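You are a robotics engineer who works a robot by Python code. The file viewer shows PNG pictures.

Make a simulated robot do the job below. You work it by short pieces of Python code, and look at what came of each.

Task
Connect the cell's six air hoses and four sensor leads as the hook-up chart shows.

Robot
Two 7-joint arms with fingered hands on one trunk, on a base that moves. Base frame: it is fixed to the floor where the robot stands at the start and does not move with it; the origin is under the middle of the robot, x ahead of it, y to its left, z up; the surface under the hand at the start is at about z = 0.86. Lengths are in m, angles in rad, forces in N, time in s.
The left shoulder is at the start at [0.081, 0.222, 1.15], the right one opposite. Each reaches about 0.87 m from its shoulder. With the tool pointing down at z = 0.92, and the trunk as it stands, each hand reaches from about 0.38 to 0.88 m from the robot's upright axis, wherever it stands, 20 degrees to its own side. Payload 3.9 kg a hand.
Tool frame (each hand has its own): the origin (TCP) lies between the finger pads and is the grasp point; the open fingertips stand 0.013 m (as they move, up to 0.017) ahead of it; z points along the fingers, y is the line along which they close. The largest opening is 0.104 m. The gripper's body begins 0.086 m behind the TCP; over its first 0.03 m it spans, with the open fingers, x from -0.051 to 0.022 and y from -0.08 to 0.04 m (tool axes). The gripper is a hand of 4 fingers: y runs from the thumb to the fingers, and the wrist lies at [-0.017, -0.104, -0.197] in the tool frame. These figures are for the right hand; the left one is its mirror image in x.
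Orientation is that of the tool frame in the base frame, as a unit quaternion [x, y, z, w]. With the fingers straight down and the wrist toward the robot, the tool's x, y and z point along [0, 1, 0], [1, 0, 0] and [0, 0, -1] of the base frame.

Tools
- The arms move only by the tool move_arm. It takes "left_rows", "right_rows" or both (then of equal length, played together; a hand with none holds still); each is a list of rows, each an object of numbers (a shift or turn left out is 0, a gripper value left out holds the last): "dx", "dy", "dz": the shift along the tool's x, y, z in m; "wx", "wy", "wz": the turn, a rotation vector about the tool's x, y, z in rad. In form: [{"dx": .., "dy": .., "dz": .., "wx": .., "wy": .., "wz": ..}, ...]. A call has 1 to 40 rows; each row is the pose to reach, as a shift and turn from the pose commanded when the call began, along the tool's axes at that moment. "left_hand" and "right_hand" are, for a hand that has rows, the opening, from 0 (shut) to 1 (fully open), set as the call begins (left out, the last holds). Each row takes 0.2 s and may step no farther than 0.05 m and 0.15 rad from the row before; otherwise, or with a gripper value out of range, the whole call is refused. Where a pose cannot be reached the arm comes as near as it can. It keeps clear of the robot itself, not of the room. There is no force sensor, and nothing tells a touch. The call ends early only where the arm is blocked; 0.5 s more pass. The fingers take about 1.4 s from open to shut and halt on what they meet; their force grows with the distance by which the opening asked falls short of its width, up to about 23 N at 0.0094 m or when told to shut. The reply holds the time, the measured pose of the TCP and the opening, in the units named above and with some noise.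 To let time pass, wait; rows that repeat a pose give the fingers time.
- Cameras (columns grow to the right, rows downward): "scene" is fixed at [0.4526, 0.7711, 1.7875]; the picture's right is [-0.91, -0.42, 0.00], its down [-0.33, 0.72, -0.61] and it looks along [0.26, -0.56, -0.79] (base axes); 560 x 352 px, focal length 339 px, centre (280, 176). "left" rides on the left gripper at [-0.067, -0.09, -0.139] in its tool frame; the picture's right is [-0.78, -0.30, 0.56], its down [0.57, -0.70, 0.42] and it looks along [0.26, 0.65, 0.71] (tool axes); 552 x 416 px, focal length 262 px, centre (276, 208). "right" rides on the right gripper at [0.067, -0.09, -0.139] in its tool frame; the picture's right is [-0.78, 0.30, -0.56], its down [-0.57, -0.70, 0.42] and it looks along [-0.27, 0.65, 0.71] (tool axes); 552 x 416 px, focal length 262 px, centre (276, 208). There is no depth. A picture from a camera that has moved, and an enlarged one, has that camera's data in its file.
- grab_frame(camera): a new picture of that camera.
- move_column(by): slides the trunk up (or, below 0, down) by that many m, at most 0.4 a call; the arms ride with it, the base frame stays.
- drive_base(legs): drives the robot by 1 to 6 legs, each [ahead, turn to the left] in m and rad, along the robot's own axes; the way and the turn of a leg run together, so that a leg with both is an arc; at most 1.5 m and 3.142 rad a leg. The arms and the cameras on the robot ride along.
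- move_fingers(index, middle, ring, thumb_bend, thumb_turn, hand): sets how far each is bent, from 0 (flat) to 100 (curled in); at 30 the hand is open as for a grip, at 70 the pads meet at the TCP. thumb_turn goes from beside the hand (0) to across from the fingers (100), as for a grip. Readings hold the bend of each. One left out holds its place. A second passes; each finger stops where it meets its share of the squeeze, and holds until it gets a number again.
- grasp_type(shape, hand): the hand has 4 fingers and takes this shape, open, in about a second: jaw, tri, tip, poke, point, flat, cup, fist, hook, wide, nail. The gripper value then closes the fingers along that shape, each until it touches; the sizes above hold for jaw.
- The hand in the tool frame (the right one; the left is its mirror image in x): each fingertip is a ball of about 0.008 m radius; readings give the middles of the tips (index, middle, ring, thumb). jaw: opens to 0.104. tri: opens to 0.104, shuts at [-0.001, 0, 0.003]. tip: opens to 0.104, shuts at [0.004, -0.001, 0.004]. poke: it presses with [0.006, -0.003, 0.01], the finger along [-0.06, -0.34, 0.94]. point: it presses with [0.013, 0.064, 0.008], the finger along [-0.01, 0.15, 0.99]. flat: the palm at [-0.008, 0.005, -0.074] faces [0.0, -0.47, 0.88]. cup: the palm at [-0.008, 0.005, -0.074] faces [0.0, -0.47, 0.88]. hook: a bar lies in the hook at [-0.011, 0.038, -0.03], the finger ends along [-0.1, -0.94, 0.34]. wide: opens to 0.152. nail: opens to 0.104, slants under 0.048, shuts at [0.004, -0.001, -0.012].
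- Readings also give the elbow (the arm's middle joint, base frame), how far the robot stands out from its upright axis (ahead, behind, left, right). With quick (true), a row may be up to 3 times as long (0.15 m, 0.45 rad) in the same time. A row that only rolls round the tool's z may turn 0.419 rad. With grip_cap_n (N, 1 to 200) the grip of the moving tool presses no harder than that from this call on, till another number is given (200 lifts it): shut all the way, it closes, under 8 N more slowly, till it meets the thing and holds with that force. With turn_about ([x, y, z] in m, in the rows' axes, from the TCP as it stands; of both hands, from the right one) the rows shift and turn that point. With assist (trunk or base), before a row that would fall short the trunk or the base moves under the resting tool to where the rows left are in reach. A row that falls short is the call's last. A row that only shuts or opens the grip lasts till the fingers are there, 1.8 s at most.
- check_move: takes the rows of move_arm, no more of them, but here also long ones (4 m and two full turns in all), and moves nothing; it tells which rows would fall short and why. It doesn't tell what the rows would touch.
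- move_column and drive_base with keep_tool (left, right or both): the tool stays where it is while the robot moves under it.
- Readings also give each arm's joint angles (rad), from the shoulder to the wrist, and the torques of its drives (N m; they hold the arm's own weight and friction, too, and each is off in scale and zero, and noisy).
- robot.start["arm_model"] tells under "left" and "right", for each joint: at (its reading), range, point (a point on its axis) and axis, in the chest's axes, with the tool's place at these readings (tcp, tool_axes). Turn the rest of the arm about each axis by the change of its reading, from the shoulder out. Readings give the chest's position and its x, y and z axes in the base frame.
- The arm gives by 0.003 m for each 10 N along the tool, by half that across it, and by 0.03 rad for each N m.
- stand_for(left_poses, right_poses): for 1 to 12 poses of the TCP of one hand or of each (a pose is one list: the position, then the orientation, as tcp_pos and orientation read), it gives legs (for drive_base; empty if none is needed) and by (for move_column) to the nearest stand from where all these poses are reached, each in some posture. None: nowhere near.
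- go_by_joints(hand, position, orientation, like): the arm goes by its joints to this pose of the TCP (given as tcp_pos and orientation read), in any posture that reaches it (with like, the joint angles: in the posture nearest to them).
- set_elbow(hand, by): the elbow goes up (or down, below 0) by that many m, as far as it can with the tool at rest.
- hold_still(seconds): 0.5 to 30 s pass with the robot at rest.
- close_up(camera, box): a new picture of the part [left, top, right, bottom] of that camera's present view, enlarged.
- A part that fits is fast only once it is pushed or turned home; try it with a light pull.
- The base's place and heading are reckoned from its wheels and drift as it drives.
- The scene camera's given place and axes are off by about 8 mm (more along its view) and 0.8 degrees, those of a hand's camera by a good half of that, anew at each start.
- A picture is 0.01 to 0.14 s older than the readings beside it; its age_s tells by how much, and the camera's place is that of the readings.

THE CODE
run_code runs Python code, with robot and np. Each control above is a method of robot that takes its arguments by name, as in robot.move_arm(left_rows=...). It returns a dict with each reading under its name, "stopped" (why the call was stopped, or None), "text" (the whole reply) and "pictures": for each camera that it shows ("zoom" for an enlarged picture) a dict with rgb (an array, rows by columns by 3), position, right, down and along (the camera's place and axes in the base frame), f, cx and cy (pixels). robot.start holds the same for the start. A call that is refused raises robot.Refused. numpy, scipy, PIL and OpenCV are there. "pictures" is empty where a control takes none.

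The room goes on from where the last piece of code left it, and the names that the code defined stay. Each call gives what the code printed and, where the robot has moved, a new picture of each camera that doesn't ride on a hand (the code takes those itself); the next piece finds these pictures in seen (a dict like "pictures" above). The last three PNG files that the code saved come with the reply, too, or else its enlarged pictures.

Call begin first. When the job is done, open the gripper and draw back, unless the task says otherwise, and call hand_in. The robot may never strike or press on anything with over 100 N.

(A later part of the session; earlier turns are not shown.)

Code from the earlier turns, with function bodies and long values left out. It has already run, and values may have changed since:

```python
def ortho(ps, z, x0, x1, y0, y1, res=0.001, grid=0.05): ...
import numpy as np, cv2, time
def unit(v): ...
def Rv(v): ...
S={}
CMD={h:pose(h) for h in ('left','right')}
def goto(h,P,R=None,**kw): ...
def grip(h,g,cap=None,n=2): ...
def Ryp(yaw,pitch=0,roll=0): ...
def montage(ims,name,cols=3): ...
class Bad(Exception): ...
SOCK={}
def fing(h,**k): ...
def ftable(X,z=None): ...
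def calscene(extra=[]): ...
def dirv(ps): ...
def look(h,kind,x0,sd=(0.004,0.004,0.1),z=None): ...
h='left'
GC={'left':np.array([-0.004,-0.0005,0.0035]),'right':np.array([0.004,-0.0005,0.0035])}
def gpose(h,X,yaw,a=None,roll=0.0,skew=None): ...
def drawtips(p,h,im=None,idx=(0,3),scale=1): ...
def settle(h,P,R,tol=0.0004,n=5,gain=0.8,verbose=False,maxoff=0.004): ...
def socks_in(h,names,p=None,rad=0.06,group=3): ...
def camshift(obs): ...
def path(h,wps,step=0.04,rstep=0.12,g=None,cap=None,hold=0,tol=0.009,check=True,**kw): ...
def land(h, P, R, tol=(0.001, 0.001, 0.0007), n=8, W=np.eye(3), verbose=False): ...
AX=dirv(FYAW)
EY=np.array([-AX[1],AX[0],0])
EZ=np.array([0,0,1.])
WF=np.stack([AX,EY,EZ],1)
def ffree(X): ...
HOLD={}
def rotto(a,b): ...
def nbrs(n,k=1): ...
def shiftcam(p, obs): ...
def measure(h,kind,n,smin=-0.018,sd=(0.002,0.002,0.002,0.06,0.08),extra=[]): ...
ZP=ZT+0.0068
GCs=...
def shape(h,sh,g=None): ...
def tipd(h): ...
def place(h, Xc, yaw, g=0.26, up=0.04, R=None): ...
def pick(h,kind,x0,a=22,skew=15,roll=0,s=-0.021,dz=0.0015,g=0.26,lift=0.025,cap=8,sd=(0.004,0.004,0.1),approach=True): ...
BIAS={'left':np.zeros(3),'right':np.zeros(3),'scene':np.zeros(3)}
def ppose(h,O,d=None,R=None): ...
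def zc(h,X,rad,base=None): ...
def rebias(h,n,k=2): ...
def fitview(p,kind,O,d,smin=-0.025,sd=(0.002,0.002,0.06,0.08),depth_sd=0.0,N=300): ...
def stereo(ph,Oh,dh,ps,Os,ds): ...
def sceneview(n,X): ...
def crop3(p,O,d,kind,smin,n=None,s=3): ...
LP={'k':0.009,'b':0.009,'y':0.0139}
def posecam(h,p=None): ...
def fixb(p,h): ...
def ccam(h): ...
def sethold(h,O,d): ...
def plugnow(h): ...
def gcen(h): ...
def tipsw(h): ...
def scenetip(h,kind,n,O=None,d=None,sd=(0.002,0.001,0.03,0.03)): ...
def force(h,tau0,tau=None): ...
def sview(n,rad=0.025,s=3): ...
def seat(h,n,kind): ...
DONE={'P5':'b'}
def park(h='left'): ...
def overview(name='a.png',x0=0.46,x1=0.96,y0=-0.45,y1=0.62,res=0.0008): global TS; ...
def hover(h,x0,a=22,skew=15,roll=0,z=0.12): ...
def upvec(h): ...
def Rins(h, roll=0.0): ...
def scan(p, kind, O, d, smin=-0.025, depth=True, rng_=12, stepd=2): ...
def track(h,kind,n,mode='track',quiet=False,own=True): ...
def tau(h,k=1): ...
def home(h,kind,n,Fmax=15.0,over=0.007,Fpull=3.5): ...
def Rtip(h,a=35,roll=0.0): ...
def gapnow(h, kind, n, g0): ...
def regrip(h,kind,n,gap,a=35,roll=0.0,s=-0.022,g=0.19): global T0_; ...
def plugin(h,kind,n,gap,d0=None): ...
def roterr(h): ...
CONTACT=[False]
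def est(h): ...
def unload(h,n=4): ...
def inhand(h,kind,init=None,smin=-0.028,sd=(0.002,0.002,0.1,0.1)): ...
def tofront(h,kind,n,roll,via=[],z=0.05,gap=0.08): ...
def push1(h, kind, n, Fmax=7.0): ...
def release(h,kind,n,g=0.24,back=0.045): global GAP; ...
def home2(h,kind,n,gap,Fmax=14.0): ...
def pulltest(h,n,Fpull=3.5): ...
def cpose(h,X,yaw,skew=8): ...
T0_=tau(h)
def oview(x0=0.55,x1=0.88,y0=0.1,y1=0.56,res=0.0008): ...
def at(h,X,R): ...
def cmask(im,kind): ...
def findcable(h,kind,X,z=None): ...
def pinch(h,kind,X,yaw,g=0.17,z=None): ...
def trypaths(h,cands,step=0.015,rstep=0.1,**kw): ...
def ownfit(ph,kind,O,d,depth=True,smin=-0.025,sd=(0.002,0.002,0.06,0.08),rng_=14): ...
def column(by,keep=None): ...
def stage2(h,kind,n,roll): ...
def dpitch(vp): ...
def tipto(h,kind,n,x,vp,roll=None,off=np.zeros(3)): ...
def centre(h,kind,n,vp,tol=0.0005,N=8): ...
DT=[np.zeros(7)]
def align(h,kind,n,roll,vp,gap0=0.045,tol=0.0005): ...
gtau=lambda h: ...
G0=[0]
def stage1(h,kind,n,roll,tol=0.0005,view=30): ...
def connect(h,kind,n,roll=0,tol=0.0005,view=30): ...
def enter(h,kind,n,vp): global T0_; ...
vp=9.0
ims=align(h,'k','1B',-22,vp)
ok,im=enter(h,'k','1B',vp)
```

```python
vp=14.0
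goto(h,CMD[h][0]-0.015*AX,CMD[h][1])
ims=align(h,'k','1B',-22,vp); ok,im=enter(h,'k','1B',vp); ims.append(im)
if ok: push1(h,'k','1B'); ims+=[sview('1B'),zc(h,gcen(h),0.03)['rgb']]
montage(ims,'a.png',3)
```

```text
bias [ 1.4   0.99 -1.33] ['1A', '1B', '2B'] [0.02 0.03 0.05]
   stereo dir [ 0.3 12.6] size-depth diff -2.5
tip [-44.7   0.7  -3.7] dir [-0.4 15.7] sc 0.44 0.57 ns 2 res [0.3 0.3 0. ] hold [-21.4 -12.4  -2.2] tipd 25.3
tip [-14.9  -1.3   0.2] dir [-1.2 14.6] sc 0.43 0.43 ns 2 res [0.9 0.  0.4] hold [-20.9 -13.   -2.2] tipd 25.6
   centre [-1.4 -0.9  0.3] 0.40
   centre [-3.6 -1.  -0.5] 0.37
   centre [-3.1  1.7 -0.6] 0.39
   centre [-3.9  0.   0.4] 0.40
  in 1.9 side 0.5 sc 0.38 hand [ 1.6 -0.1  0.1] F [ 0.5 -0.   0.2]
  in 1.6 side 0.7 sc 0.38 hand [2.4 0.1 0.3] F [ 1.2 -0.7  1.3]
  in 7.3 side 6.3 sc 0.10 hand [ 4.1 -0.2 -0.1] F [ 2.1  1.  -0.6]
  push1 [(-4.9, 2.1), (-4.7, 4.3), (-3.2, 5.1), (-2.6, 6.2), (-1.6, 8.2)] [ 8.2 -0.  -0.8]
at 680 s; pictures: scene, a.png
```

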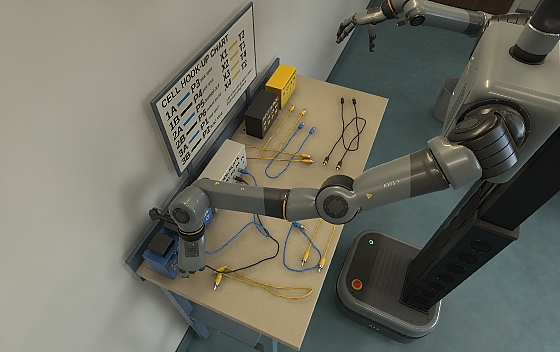

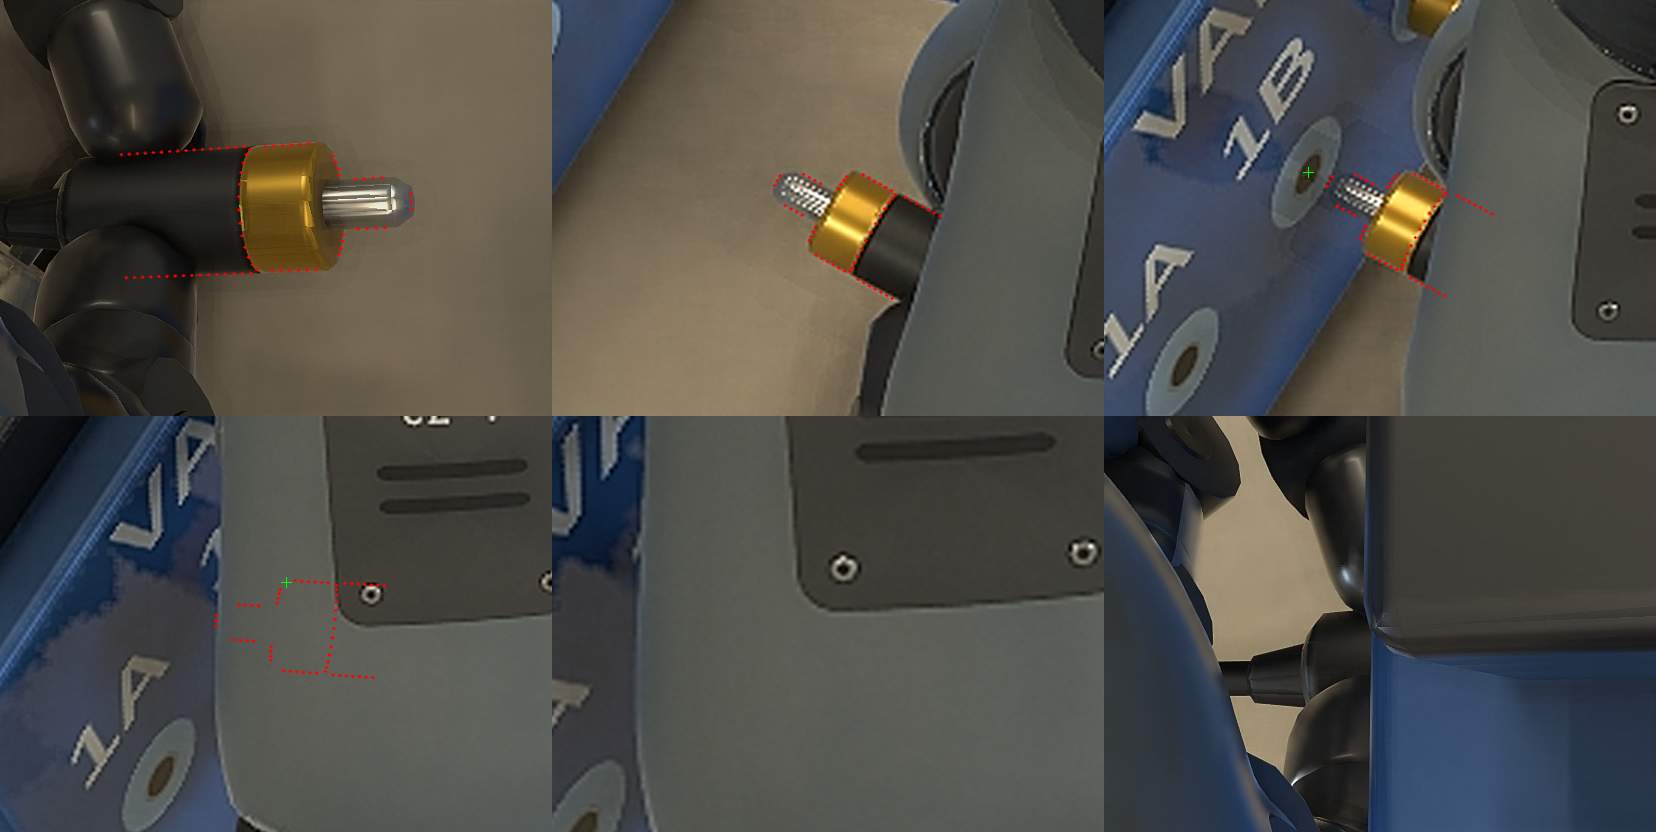

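```python
n='1B'
ims=release(h,'k',n)[:1]; montage(ims,'a.png',3)
ims+=stage2(h,'k',n,-12); montage(ims,'a.png',2)
park(); shape(h,'nail',0.26); overview('b.png',y0=0.0,res=0.0006,x0=0.48,x1=0.92)
```

```text
no sockets seen
SEAT 1B [-3.8 -1.6 -0. ] [1.7 0.1] sc 0.64
bias [0.78 1.18 0.55] ['1A', '2B'] [0.11 0.14]
  tips off [-0.5 -0.2 -1.6]
  gripped 23.2 [-2.6 -2.6  0.8]
   gap -4.9 dir [-2.8  5.4] sc 0.46 F [-2.6 -2.6  0.8] tipd 23.2
   gap -5.2 dir [-2.9  3.4] sc 0.46 F [ 0.4 -3.4  1.4] tipd 24.5
   gap -5.8 dir [-4.3  4. ] sc 0.45 F [ 4.1 -3.4  2. ] tipd 24.1
   gap -5.7 dir [-5.7 -3.5] sc 0.45 F [ 5.7 -5.6  3.6] tipd 24.9
   gap -5.6 dir [-6.8 -1.7] sc 0.45 F [11.2 -5.2  1.4] tipd 23.4
   gap -5.3 dir [-6.7  2.5] sc 0.44 F [10.5 -7.7  2. ] tipd 24.1
   gap -5.5 dir [-5.5 -0.3] sc 0.45 F [12.6 -8.2  2.3] tipd 24.1
   gap -4.2 dir [-5.   1.9] sc 0.44 F [12.8 -8.9  2.6] tipd 24.8
   gap -0.2 dir [-2.3  2.6] sc 0.41 F [ 10.3 -10.6   3.8] tipd 24.8
   gap -0.2 dir [-0.  0.] sc 0.31 F [13.2 -8.8  2.1] tipd 24.8
   gap -0.2 dir [-0.  0.] sc 0.31 F [14.5 -8.4  2.1] tipd 24.8
  pull [-0.3, -3.6]
bias [1.72 0.88 1.01] ['1A', '2B'] [0.06 0.04]
SEAT 1B [-0.3  0.1  0.5] [-3.5  3.7] sc 0.56
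at 715 s; pictures: scene, a.png, b.png
```

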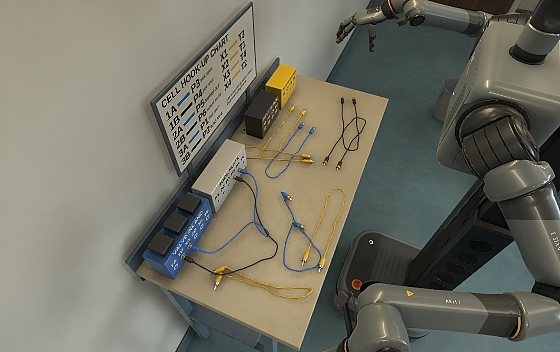

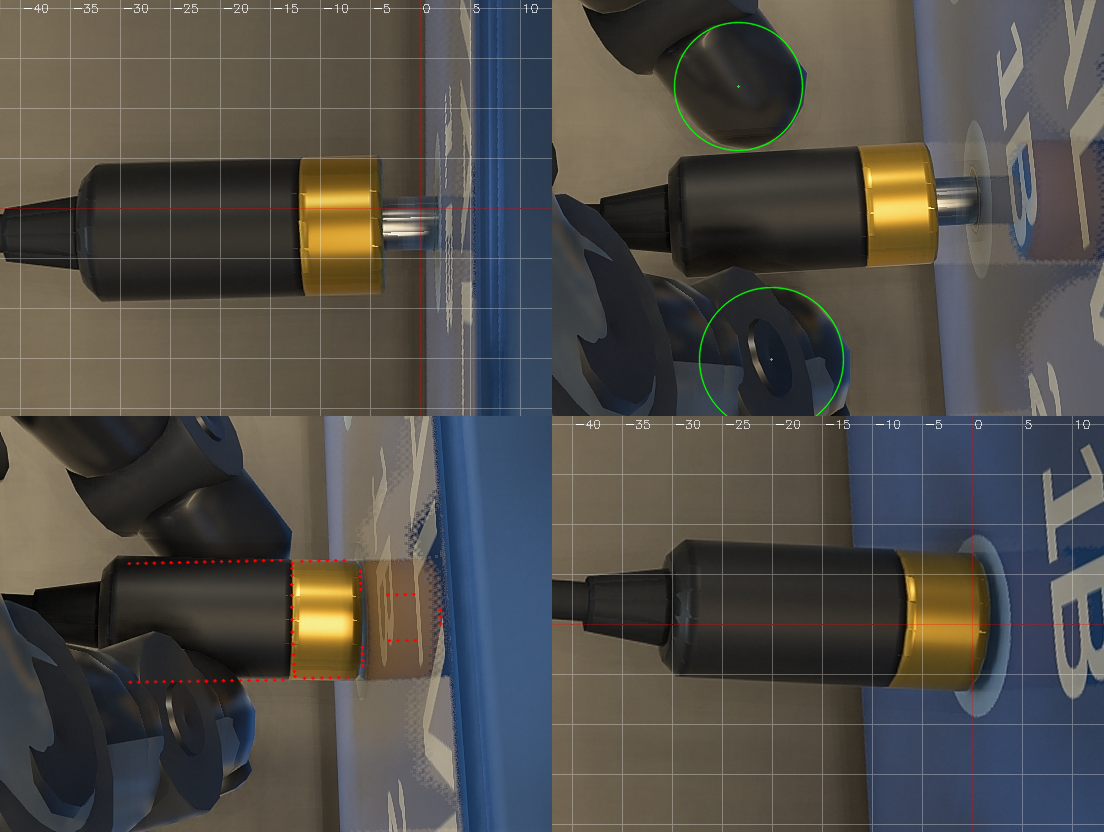

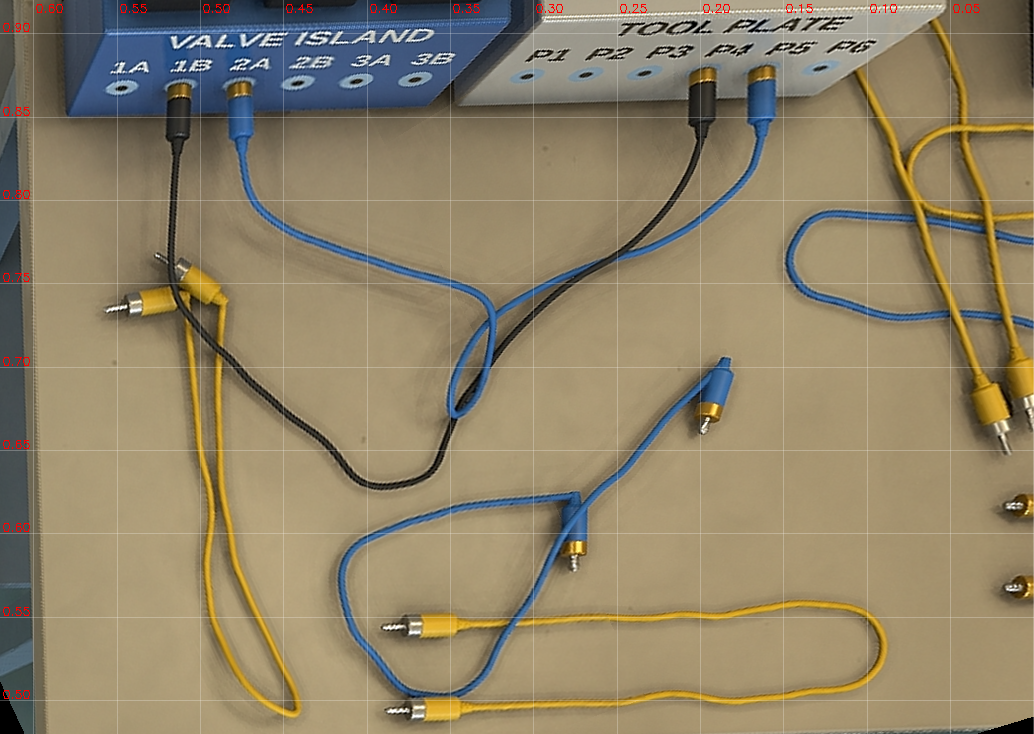

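```python
def Rtip(h,a=35,roll=0.0):
    sg=1 if h=='left' else -1; a=np.radians(a)
    c=unit([-0.0095*sg,0.024,0.001]); d=np.array([-np.cos(a)*sg,0,np.sin(a)]); d=unit(d-c*(d@c))
    MT=np.stack([d,sg*c,np.cross(d,sg*c)],1)
    return WF@Rv([np.radians(roll)*sg,0,0])@MT.T
def trail(h,Xt,psi,L,yaw=None,via=[],rel=True):
    # the pinched line ends in a plug whose middle is L away; leave that plug at Xt pointing along psi
    d=dirv(psi); Xt=np.array([Xt[0],Xt[1],ZP]); yaw=psi if yaw is None else yaw; H=L+0.03
    g=gcen(h)
    path(h,[at(h,[g[0],g[1],ZP+H+0.015],CMD[h][1])]+via+[cpose(h,Xt+0.03*d+[0,0,H+0.015],yaw)],step=0.02)
    wp=[cpose(h,Xt+0.025*d+[0,0,H-0.012],yaw),cpose(h,Xt+(0.03-0.75*L)*d+[0,0,0.55*L],yaw),cpose(h,Xt+(0.025-L)*d+[0,0,0.014],yaw),cpose(h,Xt-L*d+[0,0,0.008],yaw)]
    path(h,wp,step=0.008)
    if rel:
        grip(h,0.22,cap=200,n=4); goto(h,CMD[h][0]+[0,0,0.045],None,step=0.012)
def lview(h,X,r=0.07):
    p=ccam(h); return ortho([p],ZP,X[0]-r,X[0]+r,X[1]-r*1.3,X[1]+r*1.3,2*r/416)
path(h,[(np.array([0.6,0.42,1.03]),Ryp(30)),cpose(h,[0.64,0.26,0.96],np.radians(-35))])
ims=pinch(h,'b',[0.655,0.232],np.radians(-35))
trail(h,[0.655,0.135],np.radians(-80),0.08)
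ims.append(lview(h,[0.655,0.135])); montage(ims,'a.png',2)
```

```text
cable [0.6585 0.2355] -42.3
  tips [0.3 1.8]
  tipd 17.1
at 735 s; pictures: scene, a.png
```

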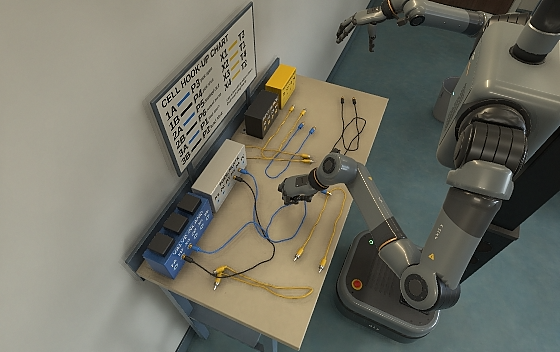

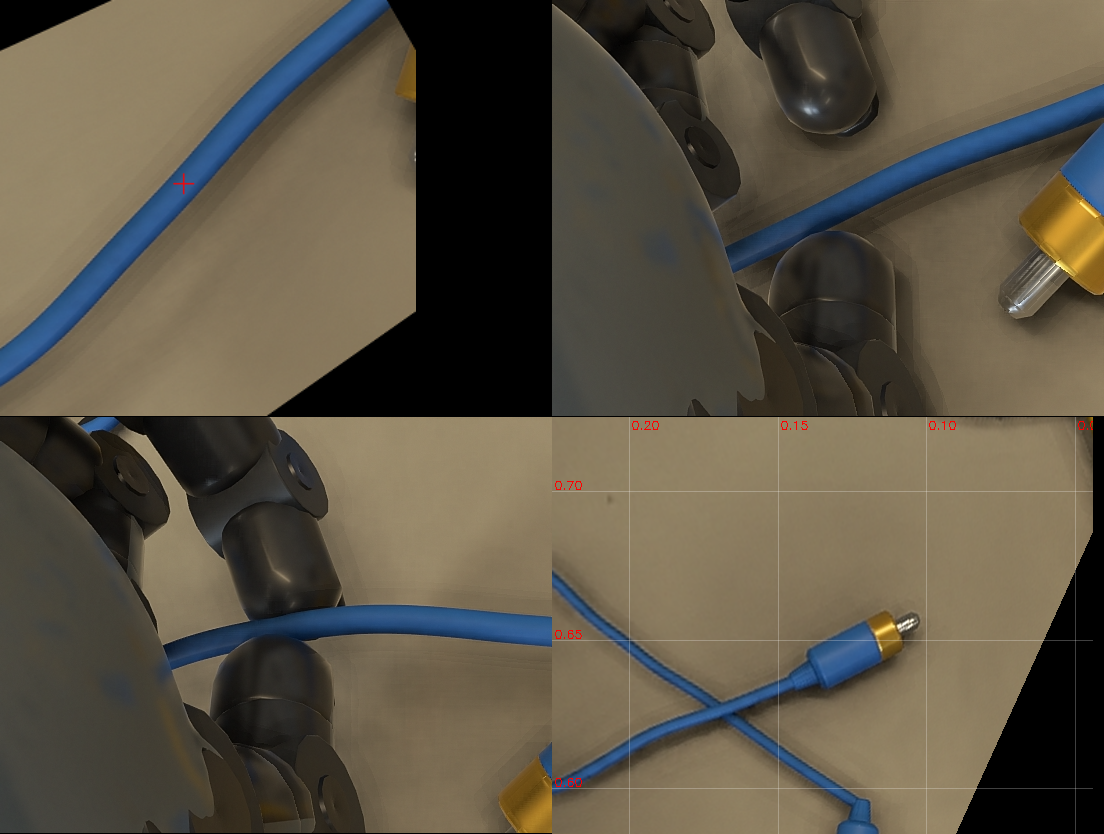

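```python
def pick(h,kind,x0,a=26,skew=18,roll=0,s=-0.024,dz=0.0015,g=0.22,lift=0.025,cap=9,sd=(0.004,0.004,0.1),approach=True):
    kw=dict(a=np.radians(a),skew=np.radians(skew),roll=np.radians(roll)); x0=np.array(x0,float)
    if approach: goto(h,*gpose(h,np.r_[x0[:2],ZP+0.04]-0.03*dirv(x0[2]),x0[2],**kw),g=g,cap=200,hold=2)
    if a>23: fing(h,middle=100,ring=100)
    x,sc,im1=look(h,kind,x0,sd); print('seen',x[:2],round(np.degrees(x[2]),1),'sc %.2f'%sc)
    if sc<0.36: montage([im1,ccam(h)['rgb']],'a.png',2); raise Bad('poor fit')
    G=np.r_[x[:2],ZP]+(s+0.015)*dirv(x[2])
    path(h,[gpose(h,G+[0,0,0.02],x[2],**kw)],step=0.02)
    W=np.stack([dirv(x[2]),dirv(x[2]+np.pi/2),EZ],1)
    e=tipsw(h)[[0,3]].mean(0)-G; G[:2]-=0.8*e[:2]; G0=G+np.r_[0.8*e[:2],0]
    goto(h,*gpose(h,G+[0,0,dz],x[2],**kw),step=0.007)
    for i in range(3):
        e=(tipsw(h)[[0,3]].mean(0)-G0)@W
        print('  down',(e*1000).round(1),((tipsw(h)[[0,3],2]-ZP)*1000).round(1))
        if e[2]<dz+0.0015 and abs(e[0])<0.0025 and abs(e[1])<0.003: break
        if i==2: break
        goto(h,*gpose(h,G+[0,0,dz+0.003],x[2],**kw),check=False); goto(h,*gpose(h,G+[0,0,dz-0.0007*(i+1)],x[2],**kw),check=False)
    im2=drawtips(zc(h,G,0.04),h)
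    grip(h,0.0,cap=5,n=3); print('  closed',tipd(h),((tipsw(h)[[0,3],2]-ZP)*1000).round(1))
    goto(h,*gpose(h,G+[0,0,lift],x[2],**kw),step=0.008)
    grip(h,0.0,cap=cap,n=2)
    t=tipsw(h)[[0,3]].mean(0); d=dirv(x[2]-(0.08 if h=='left' else -0.08))*0.998+[0,0,0.05]
    im3,sc=inhand(h,kind,(t-(s+0.002)*d-[0,0,0.0035],unit(d)))
    if sc<0.33 or not 21<tipd(h)<29: montage([im1,im2,im3],'a.png',3); raise Bad('bad hold')
    return [im1,im2,im3]
x0=np.array([0.647,0.124,np.radians(-68)])
ims=pick(h,'b',x0); montage(ims,'b.png',3)
n='P3'; tofront(h,'b',n,-22,via=[(CMD[h][0]+[0.02,0.02,0.05],None)]); inhand(h,'b')
```

```text
seen [0.6463 0.1223] -63.3 sc 0.61
  down [-0.6  0.2  2.6] [4.1 1.1]
  closed 25.9 [3.1 0.7]
inhand sc 0.47 O_tool [-21.4 -12.2  -1.3] d_tool [-0.85 -0.44  0.28] yaw,pitch [-71.3   6.6] grip s -21.7 tips above axis 5.0 tipd 26.0
inhand sc 0.49 O_tool [-21.8 -11.8  -1.9] d_tool [-0.87 -0.43  0.25] yaw,pitch [2.5 1.8] grip s -21.9 tips above axis 4.9 tipd 25.3
at 746 s; pictures: scene, b.png
```

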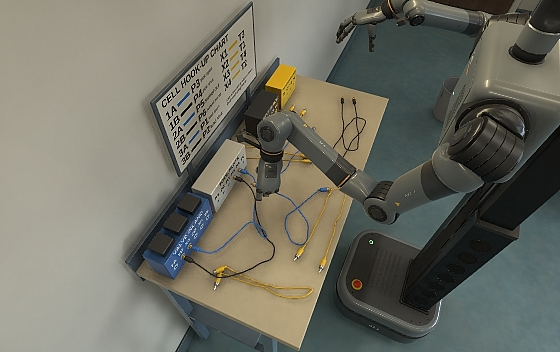

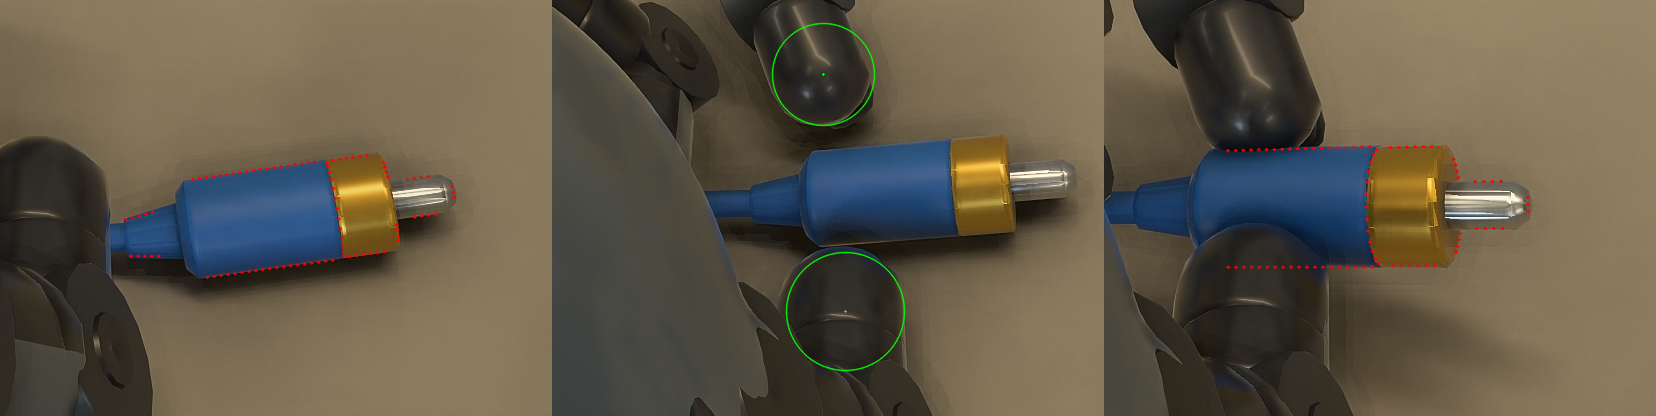

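```python
connect(h,'b','P3',-22,view=24)
park(); shape(h,'nail',0.26); overview('b.png',y0=0.0,res=0.0006,x0=0.48,x1=0.92)
```

```text
vp 10
bias [ 1.65  0.27 -0.55] ['P1', 'P2', 'P3'] [0.04 0.08 0.12]
   stereo dir [2.4 6.6] size-depth diff -2.6
tip [-44.    1.5  -0.8] dir [ 1.8 10.1] sc 0.47 0.55 ns 3 res [ 0.3  0.2 -0. ] hold [-22.8 -12.   -3. ] tipd 25.8
tip [-14.9   1.4  -1.2] dir [0.2 8.8] sc 0.45 0.48 ns 3 res [ 0.8  1.2 -0.4] hold [-22.5 -12.   -2.9] tipd 25.8
   centre [-3.8 -0.   0. ] 0.46
  in 1.3 side 0.2 sc 0.47 hand [ 1.2 -1.1 -0.4] F [ 0.8 -0.2  0.5]
  in 1.3 side 0.2 sc 0.46 hand [ 2.1 -1.  -0.4] F [ 2.6 -0.2 -0.5]
  in 3.9 side 0.4 sc 0.20 hand [ 3.9 -1.1  0.6] F [ 3.1 -0.6  0. ]
  push1 [(-5.2, 3.1), (-3.9, 4.6), (-3.2, 6.4), (-1.7, 7.2)] [ 7.2 -0.2 -0.6]
bias [ 1.48  0.65 -0.54] ['P1', 'P2'] [0.03 0.03]
SEAT P3 [-5.5 -0.3 -0.1] [1.6 0.9] sc 0.59
bias [ 1.69  0.27 -0.48] ['P1', 'P2'] [0.02 0.03]
  tips off [ 0.6 -1.2 -1.4]
  tips off [-0.1 -0.3 -0.4]
  gripped 24.3 [-1.2 -3.6  0.8]
   gap -8.4 dir [-1.   1.8] sc 0.40 F [-1.2 -3.6  0.8] tipd 24.3
   gap -7.8 dir [-2.8  4.5] sc 0.42 F [ 2.1 -3.8  0.5] tipd 22.5
   gap -4.9 dir [-2.6  3.5] sc 0.41 F [ 3.6 -3.4  1.1] tipd 23.3
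   gap -5.1 dir [-3.   6.5] sc 0.42 F [ 7.  -4.   1.1] tipd 23.4
   gap -3.5 dir [-3.1  2.4] sc 0.41 F [ 9.9 -3.5  0.7] tipd 23.4
   gap -3.1 dir [-2.9  2.5] sc 0.42 F [13.7 -3.7  0.1] tipd 23.4
   gap -0.2 dir [-3.6  2.3] sc 0.38 F [ 8.2 -6.6  1. ] tipd 23.4
   gap 0.2 dir [-3.2  1.4] sc 0.38 F [ 6.5 -7.3  2.2] tipd 23.4
   gap 1.4 dir [-3.   7.5] sc 0.34 F [10.5 -6.5  1. ] tipd 23.6
   gap 1.4 dir [-0.  0.] sc 0.30 F [ 9.4 -6.4  1.4] tipd 23.9
   gap 1.4 dir [-0.  0.] sc 0.30 F [13.  -5.6  0.5] tipd 22.8
   gap 1.4 dir [-0.  0.] sc 0.28 F [14.  -4.9  1. ] tipd 22.8
  pull [0.1, 0.4, -2.5, -2.2, -1.9, -2.3, -2.3, -1.8]
bias [1.32 1.14 0.14] ['P1', 'P2'] [0.07 0.05]
SEAT P3 [-0.6 -0.   0.5] [0.5 5.1] sc 0.52
at 795 s; pictures: scene, a.png, b.png
```

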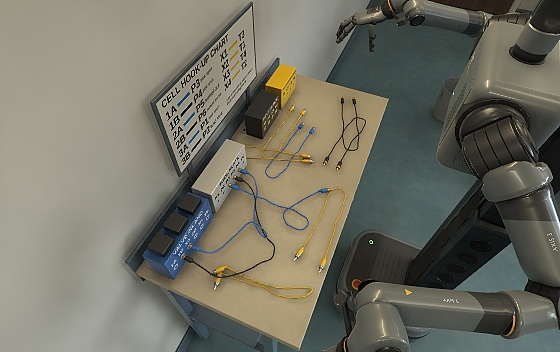

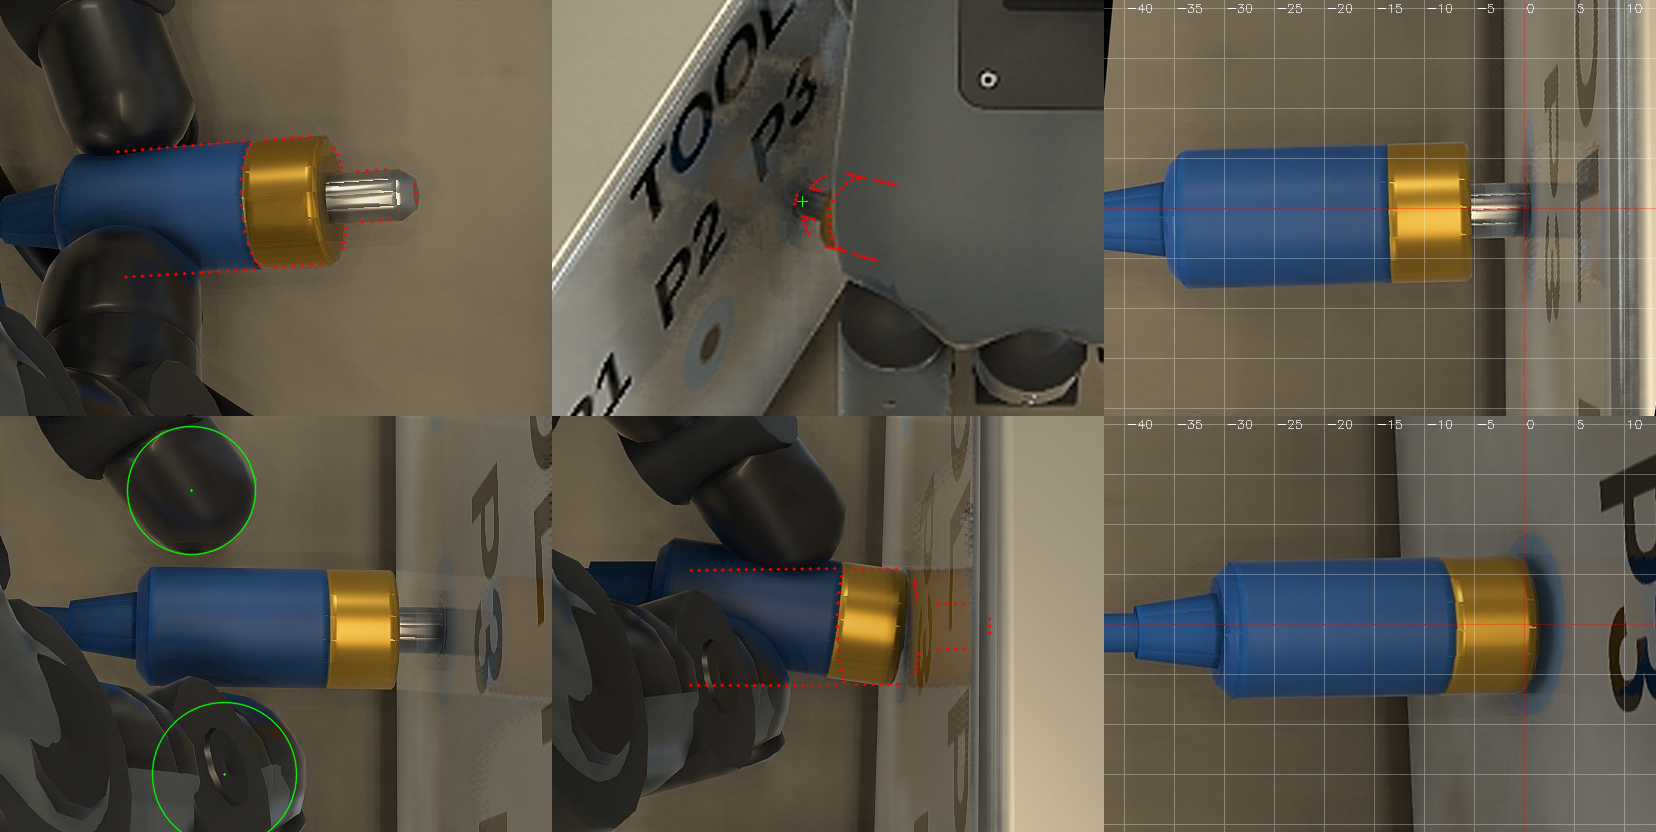

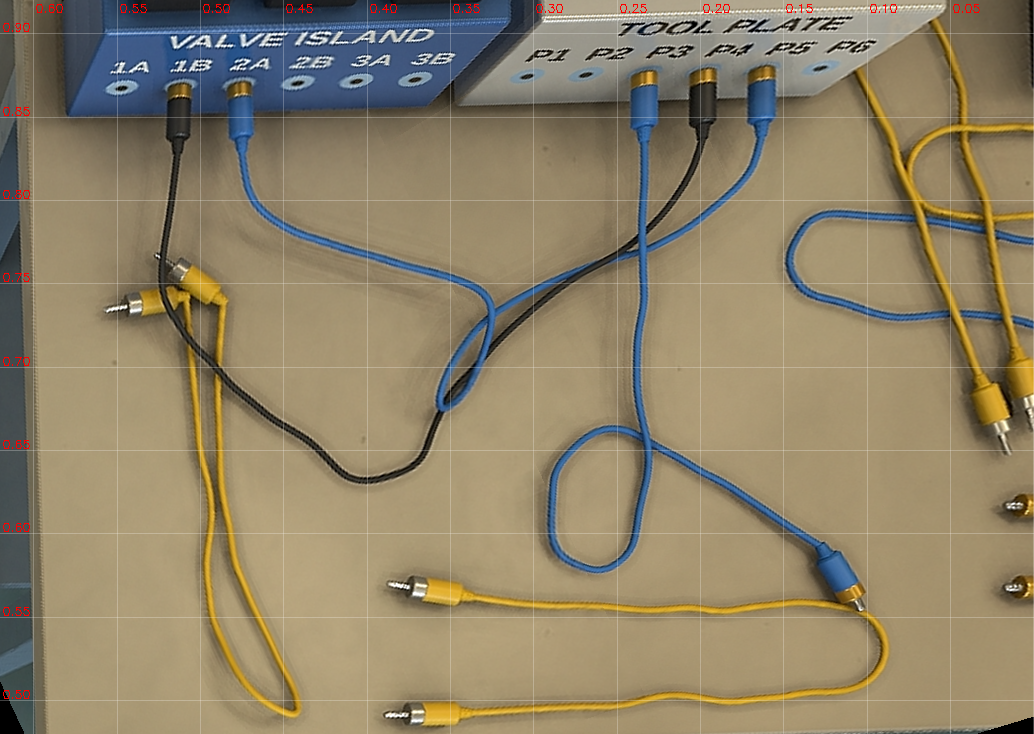

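```python
DONE.pop('P3',None)
def regrip(h,kind,n,gap,a=35,roll=0.0,s=-0.022,g=0.19,cap=200,dz=-0.0018,fresh=True):
    R=Rtip(h,a,roll); GC[h]=GCs['tip']*[1 if h=='left' else -1,1,1]
    X=SOCK[n]+(gap+s)*AX; up=WF@Rv([np.radians(roll)*(1 if h=='left' else -1),0,0])@EZ
    def at_(Y): return Y-R@GC[h]-BIAS[h],R
    if fresh:
        goto(h,*at_(X-0.055*AX+[0,0,0.06]),step=0.02)
        shape(h,'tip',g)
    goto(h,*at_(X-0.02*AX+0.025*up),step=0.02,g=g,cap=200); rebias(h,n)
    path(h,[at_(X+0.02*up),at_(X+dz*up)],step=0.008)
    for i in range(3):
        e=(tipsw(h)[[0,3]].mean(0)-X-dz*up)@WF; print('  tips off',(e*1000).round(1))
        if abs(e[1])<0.0012 and abs(e[2])<0.001 and abs(e[0])<0.0015: break
        goto(h,CMD[h][0]-WF@e*0.7,R,check=False)
    global T0_; T0_=tau(h)
    im=drawtips(zc(h,X+0.008*AX,0.03),h)
    grip(h,0.0,cap=5,n=2)
    if cap>5: grip(h,0.0,cap=cap,n=3)
    print('  gripped',tipd(h),force(h,T0_).round(1))
    return im
n='P3'
path(h,[(np.array([0.62,0.42,1.03]),Ryp(40))])
im=regrip(h,'b',n,-0.0006,roll=-10,s=-0.039,g=0.14,cap=10,dz=-0.0005)
CONTACT[0]=True; gap=-0.0006; d=AX; ims=[im]
for k in range(7):
    O,d,sc,im=plugin(h,'b',n,gap,AX); F=force(h,T0_); gap=(O-SOCK[n])@AX; ims.append(im)
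    print('gap %.1f'%(gap*1000),'dir',np.degrees(d@WF)[1:].round(1),'sc %.2f'%sc,'F',F.round(1),'tipd',tipd(h),S['left_fingertips'][0],S['left_fingertips'][3])
    if F[0]>13: break
    goto(h,CMD[h][0]+0.002*AX,CMD[h][1],check=False,tol=0.02)
montage(ims[:2]+ims[-4:],'a.png',3)
```

```text
bias [1.33 0.58 0.27] ['P1', 'P2'] [0.04 0.05]
  tips off [ 0.1 -0.4 -1.3]
  tips off [-0.4 -0.5 -0.4]
  gripped 15.1 [ 0.6 -0.7 -1.3]
gap 0.2 dir [ 1.9 10.5] sc 0.52 F [ 0.6 -0.7 -1.3] tipd 15.1 [-0.0068, 0.0034, 0.0037] [0.0015, -0.0092, 0.0038]
gap -1.1 dir [2.3 9.6] sc 0.53 F [ 4.7 -0.2 -1.9] tipd 15.6 [-0.0068, 0.0034, 0.0037] [0.0027, -0.0089, 0.0044]
gap -1.1 dir [2.1 9.6] sc 0.53 F [ 3.7 -0.9 -0.8] tipd 15.6 [-0.0068, 0.0034, 0.0037] [0.0027, -0.0089, 0.0044]
gap -0.1 dir [1.7 8.5] sc 0.52 F [ 8.   0.5 -2.5] tipd 15.6 [-0.0068, 0.0034, 0.0037] [0.0037, -0.0081, 0.0031]
gap 0.5 dir [ 0.7 11.2] sc 0.52 F [11.   0.3 -2.5] tipd 15.6 [-0.0068, 0.0034, 0.0037] [0.0037, -0.0081, 0.0031]
gap 0.7 dir [ 0.3 11.1] sc 0.51 F [12.2 -1.1 -1.9] tipd 15.3 [-0.0068, 0.0034, 0.0037] [0.0041, -0.0073, 0.003]
gap -0.2 dir [-0.2  9. ] sc 0.52 F [16.  -1.  -1.6] tipd 15.3 [-0.0068, 0.0034, 0.0037] [0.0041, -0.0073, 0.003]
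at 813 s; pictures: scene, a.png
```

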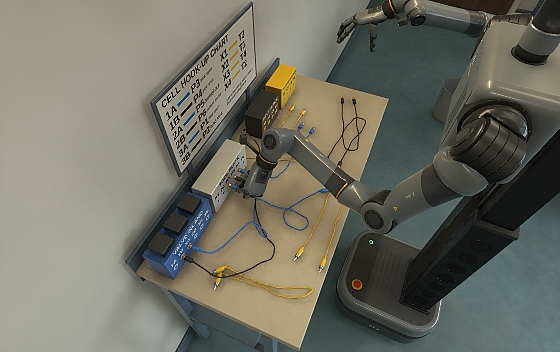

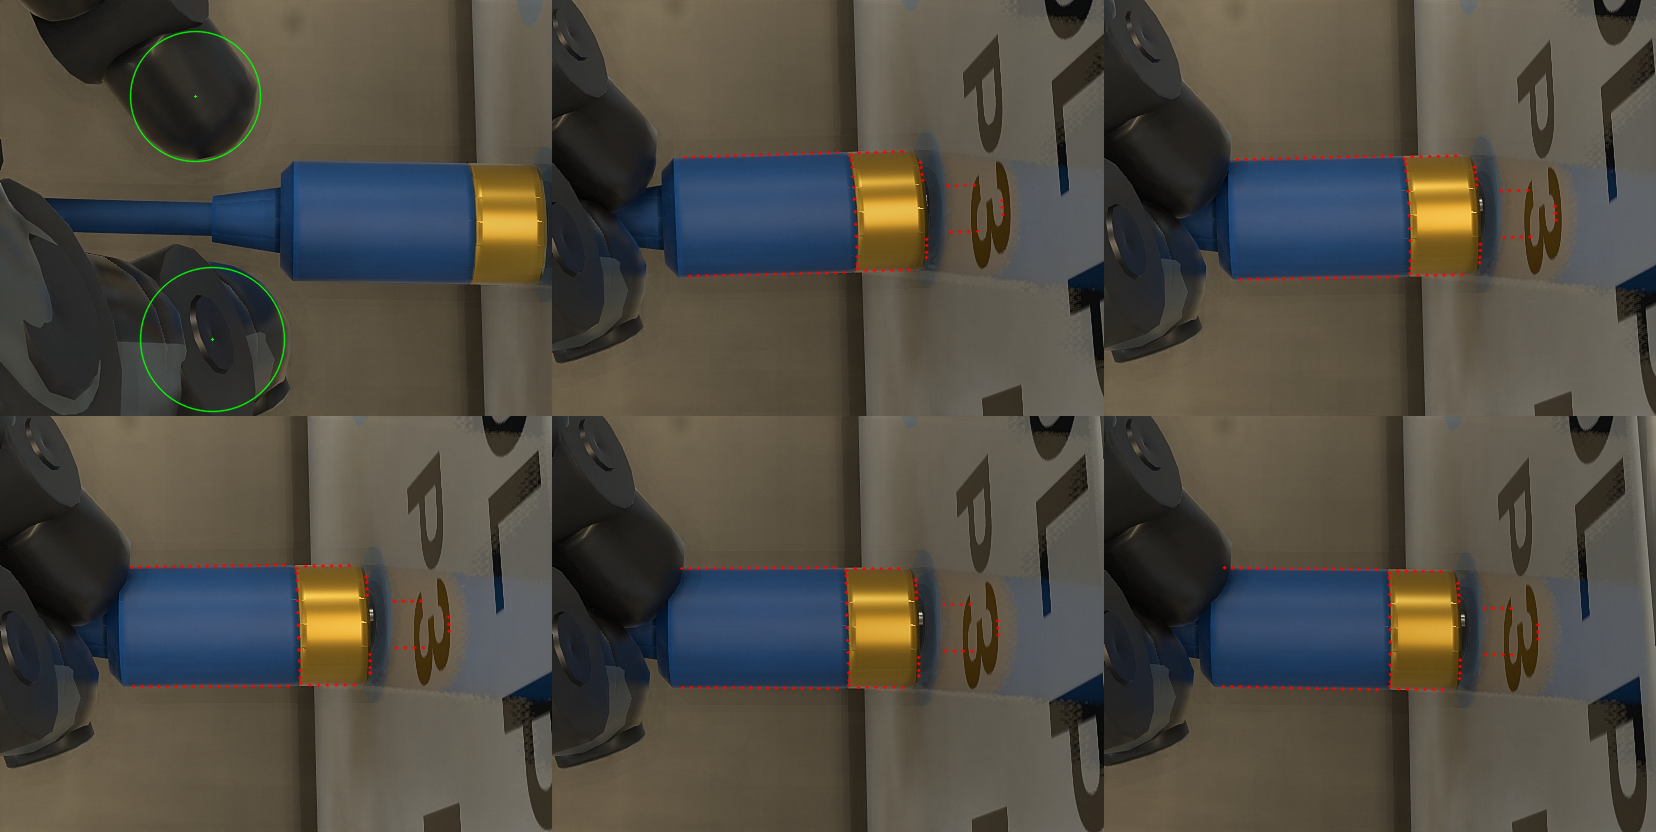

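```python
ims=[]
for k in range(5):
    lat=d-AX*(d@AX)
    goto(h,CMD[h][0]+0.02*lat+(0.001 if F[0]<12 else 0)*AX,CMD[h][1],check=False,tol=0.02)
    O,d,sc,im=plugin(h,'b',n,gap,d); F=force(h,T0_); gap=(O-SOCK[n])@AX; ims.append(im)
    print('gap %.1f'%(gap*1000),'dir',np.degrees(d@WF)[1:].round(1),'sc %.2f'%sc,'F',F.round(1),'tipd',tipd(h))
    if np.degrees(np.linalg.norm(np.cross(d,AX)))<1.5: break
montage(ims,'a.png',3)
```

```text
gap -0.4 dir [-0.7  5.9] sc 0.52 F [15.9 -1.5 -1.1] tipd 14.7
gap -0.1 dir [-0.7 -0.2] sc 0.52 F [14.8 -1.7 -0.2] tipd 14.5
at 814 s; pictures: scene, a.png
```

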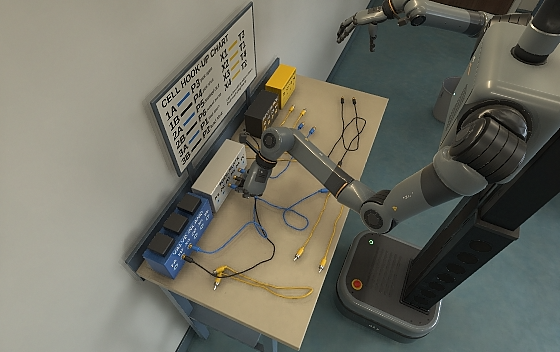

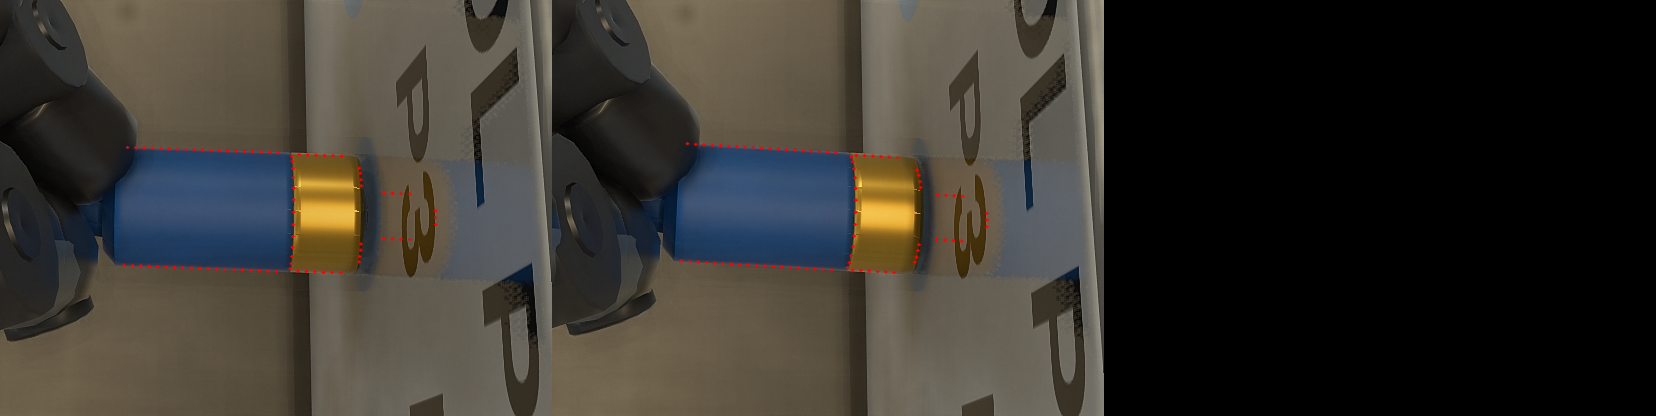

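```python
print(unload(h)); O,d,sc,im=plugin(h,'b',n,0,AX); print(np.degrees(d@WF)[1:],((O-SOCK[n])@WF*1000))
i2=pulltest(h,n); O,d,sc,i3=plugin(h,'b',n,0,AX); print(np.degrees(d@WF)[1:],((O-SOCK[n])@WF*1000))
ims=[im,i2,i3]+release(h,'b',n,g=0.16)
for m,k in [('P4','k'),('P5','b')]:
    im,e,dd,sc=seat(h,m,k); print(m,e.round(1),dd.round(1),sc)
montage(ims,'a.png',3)
```

```text
[ 0.4935  0.3875 -0.9524]
[-0.6278  2.925 ] [ 0.8354 -0.6308  0.4429]
  pull [0.2, -0.1, -0.3, 0.3, 0.1, -0.1, 0.5, 0.6]
[-1.1126  4.8626] [ 0.2172 -0.6096  0.641 ]
bias [1.   1.07 0.12] ['P1', 'P2'] [0.03 0.04]
SEAT P3 [ 0.1 -0.4  1.5] [-1.9 10.1] sc 0.52
P4 [ 0.  -0.2  1. ] [-0.   6.9] 0.49123973008007166
P5 [1.3 0.4 3.3] [ 2.2 18.4] 0.4838828556336862
at 826 s; pictures: scene, a.png
```

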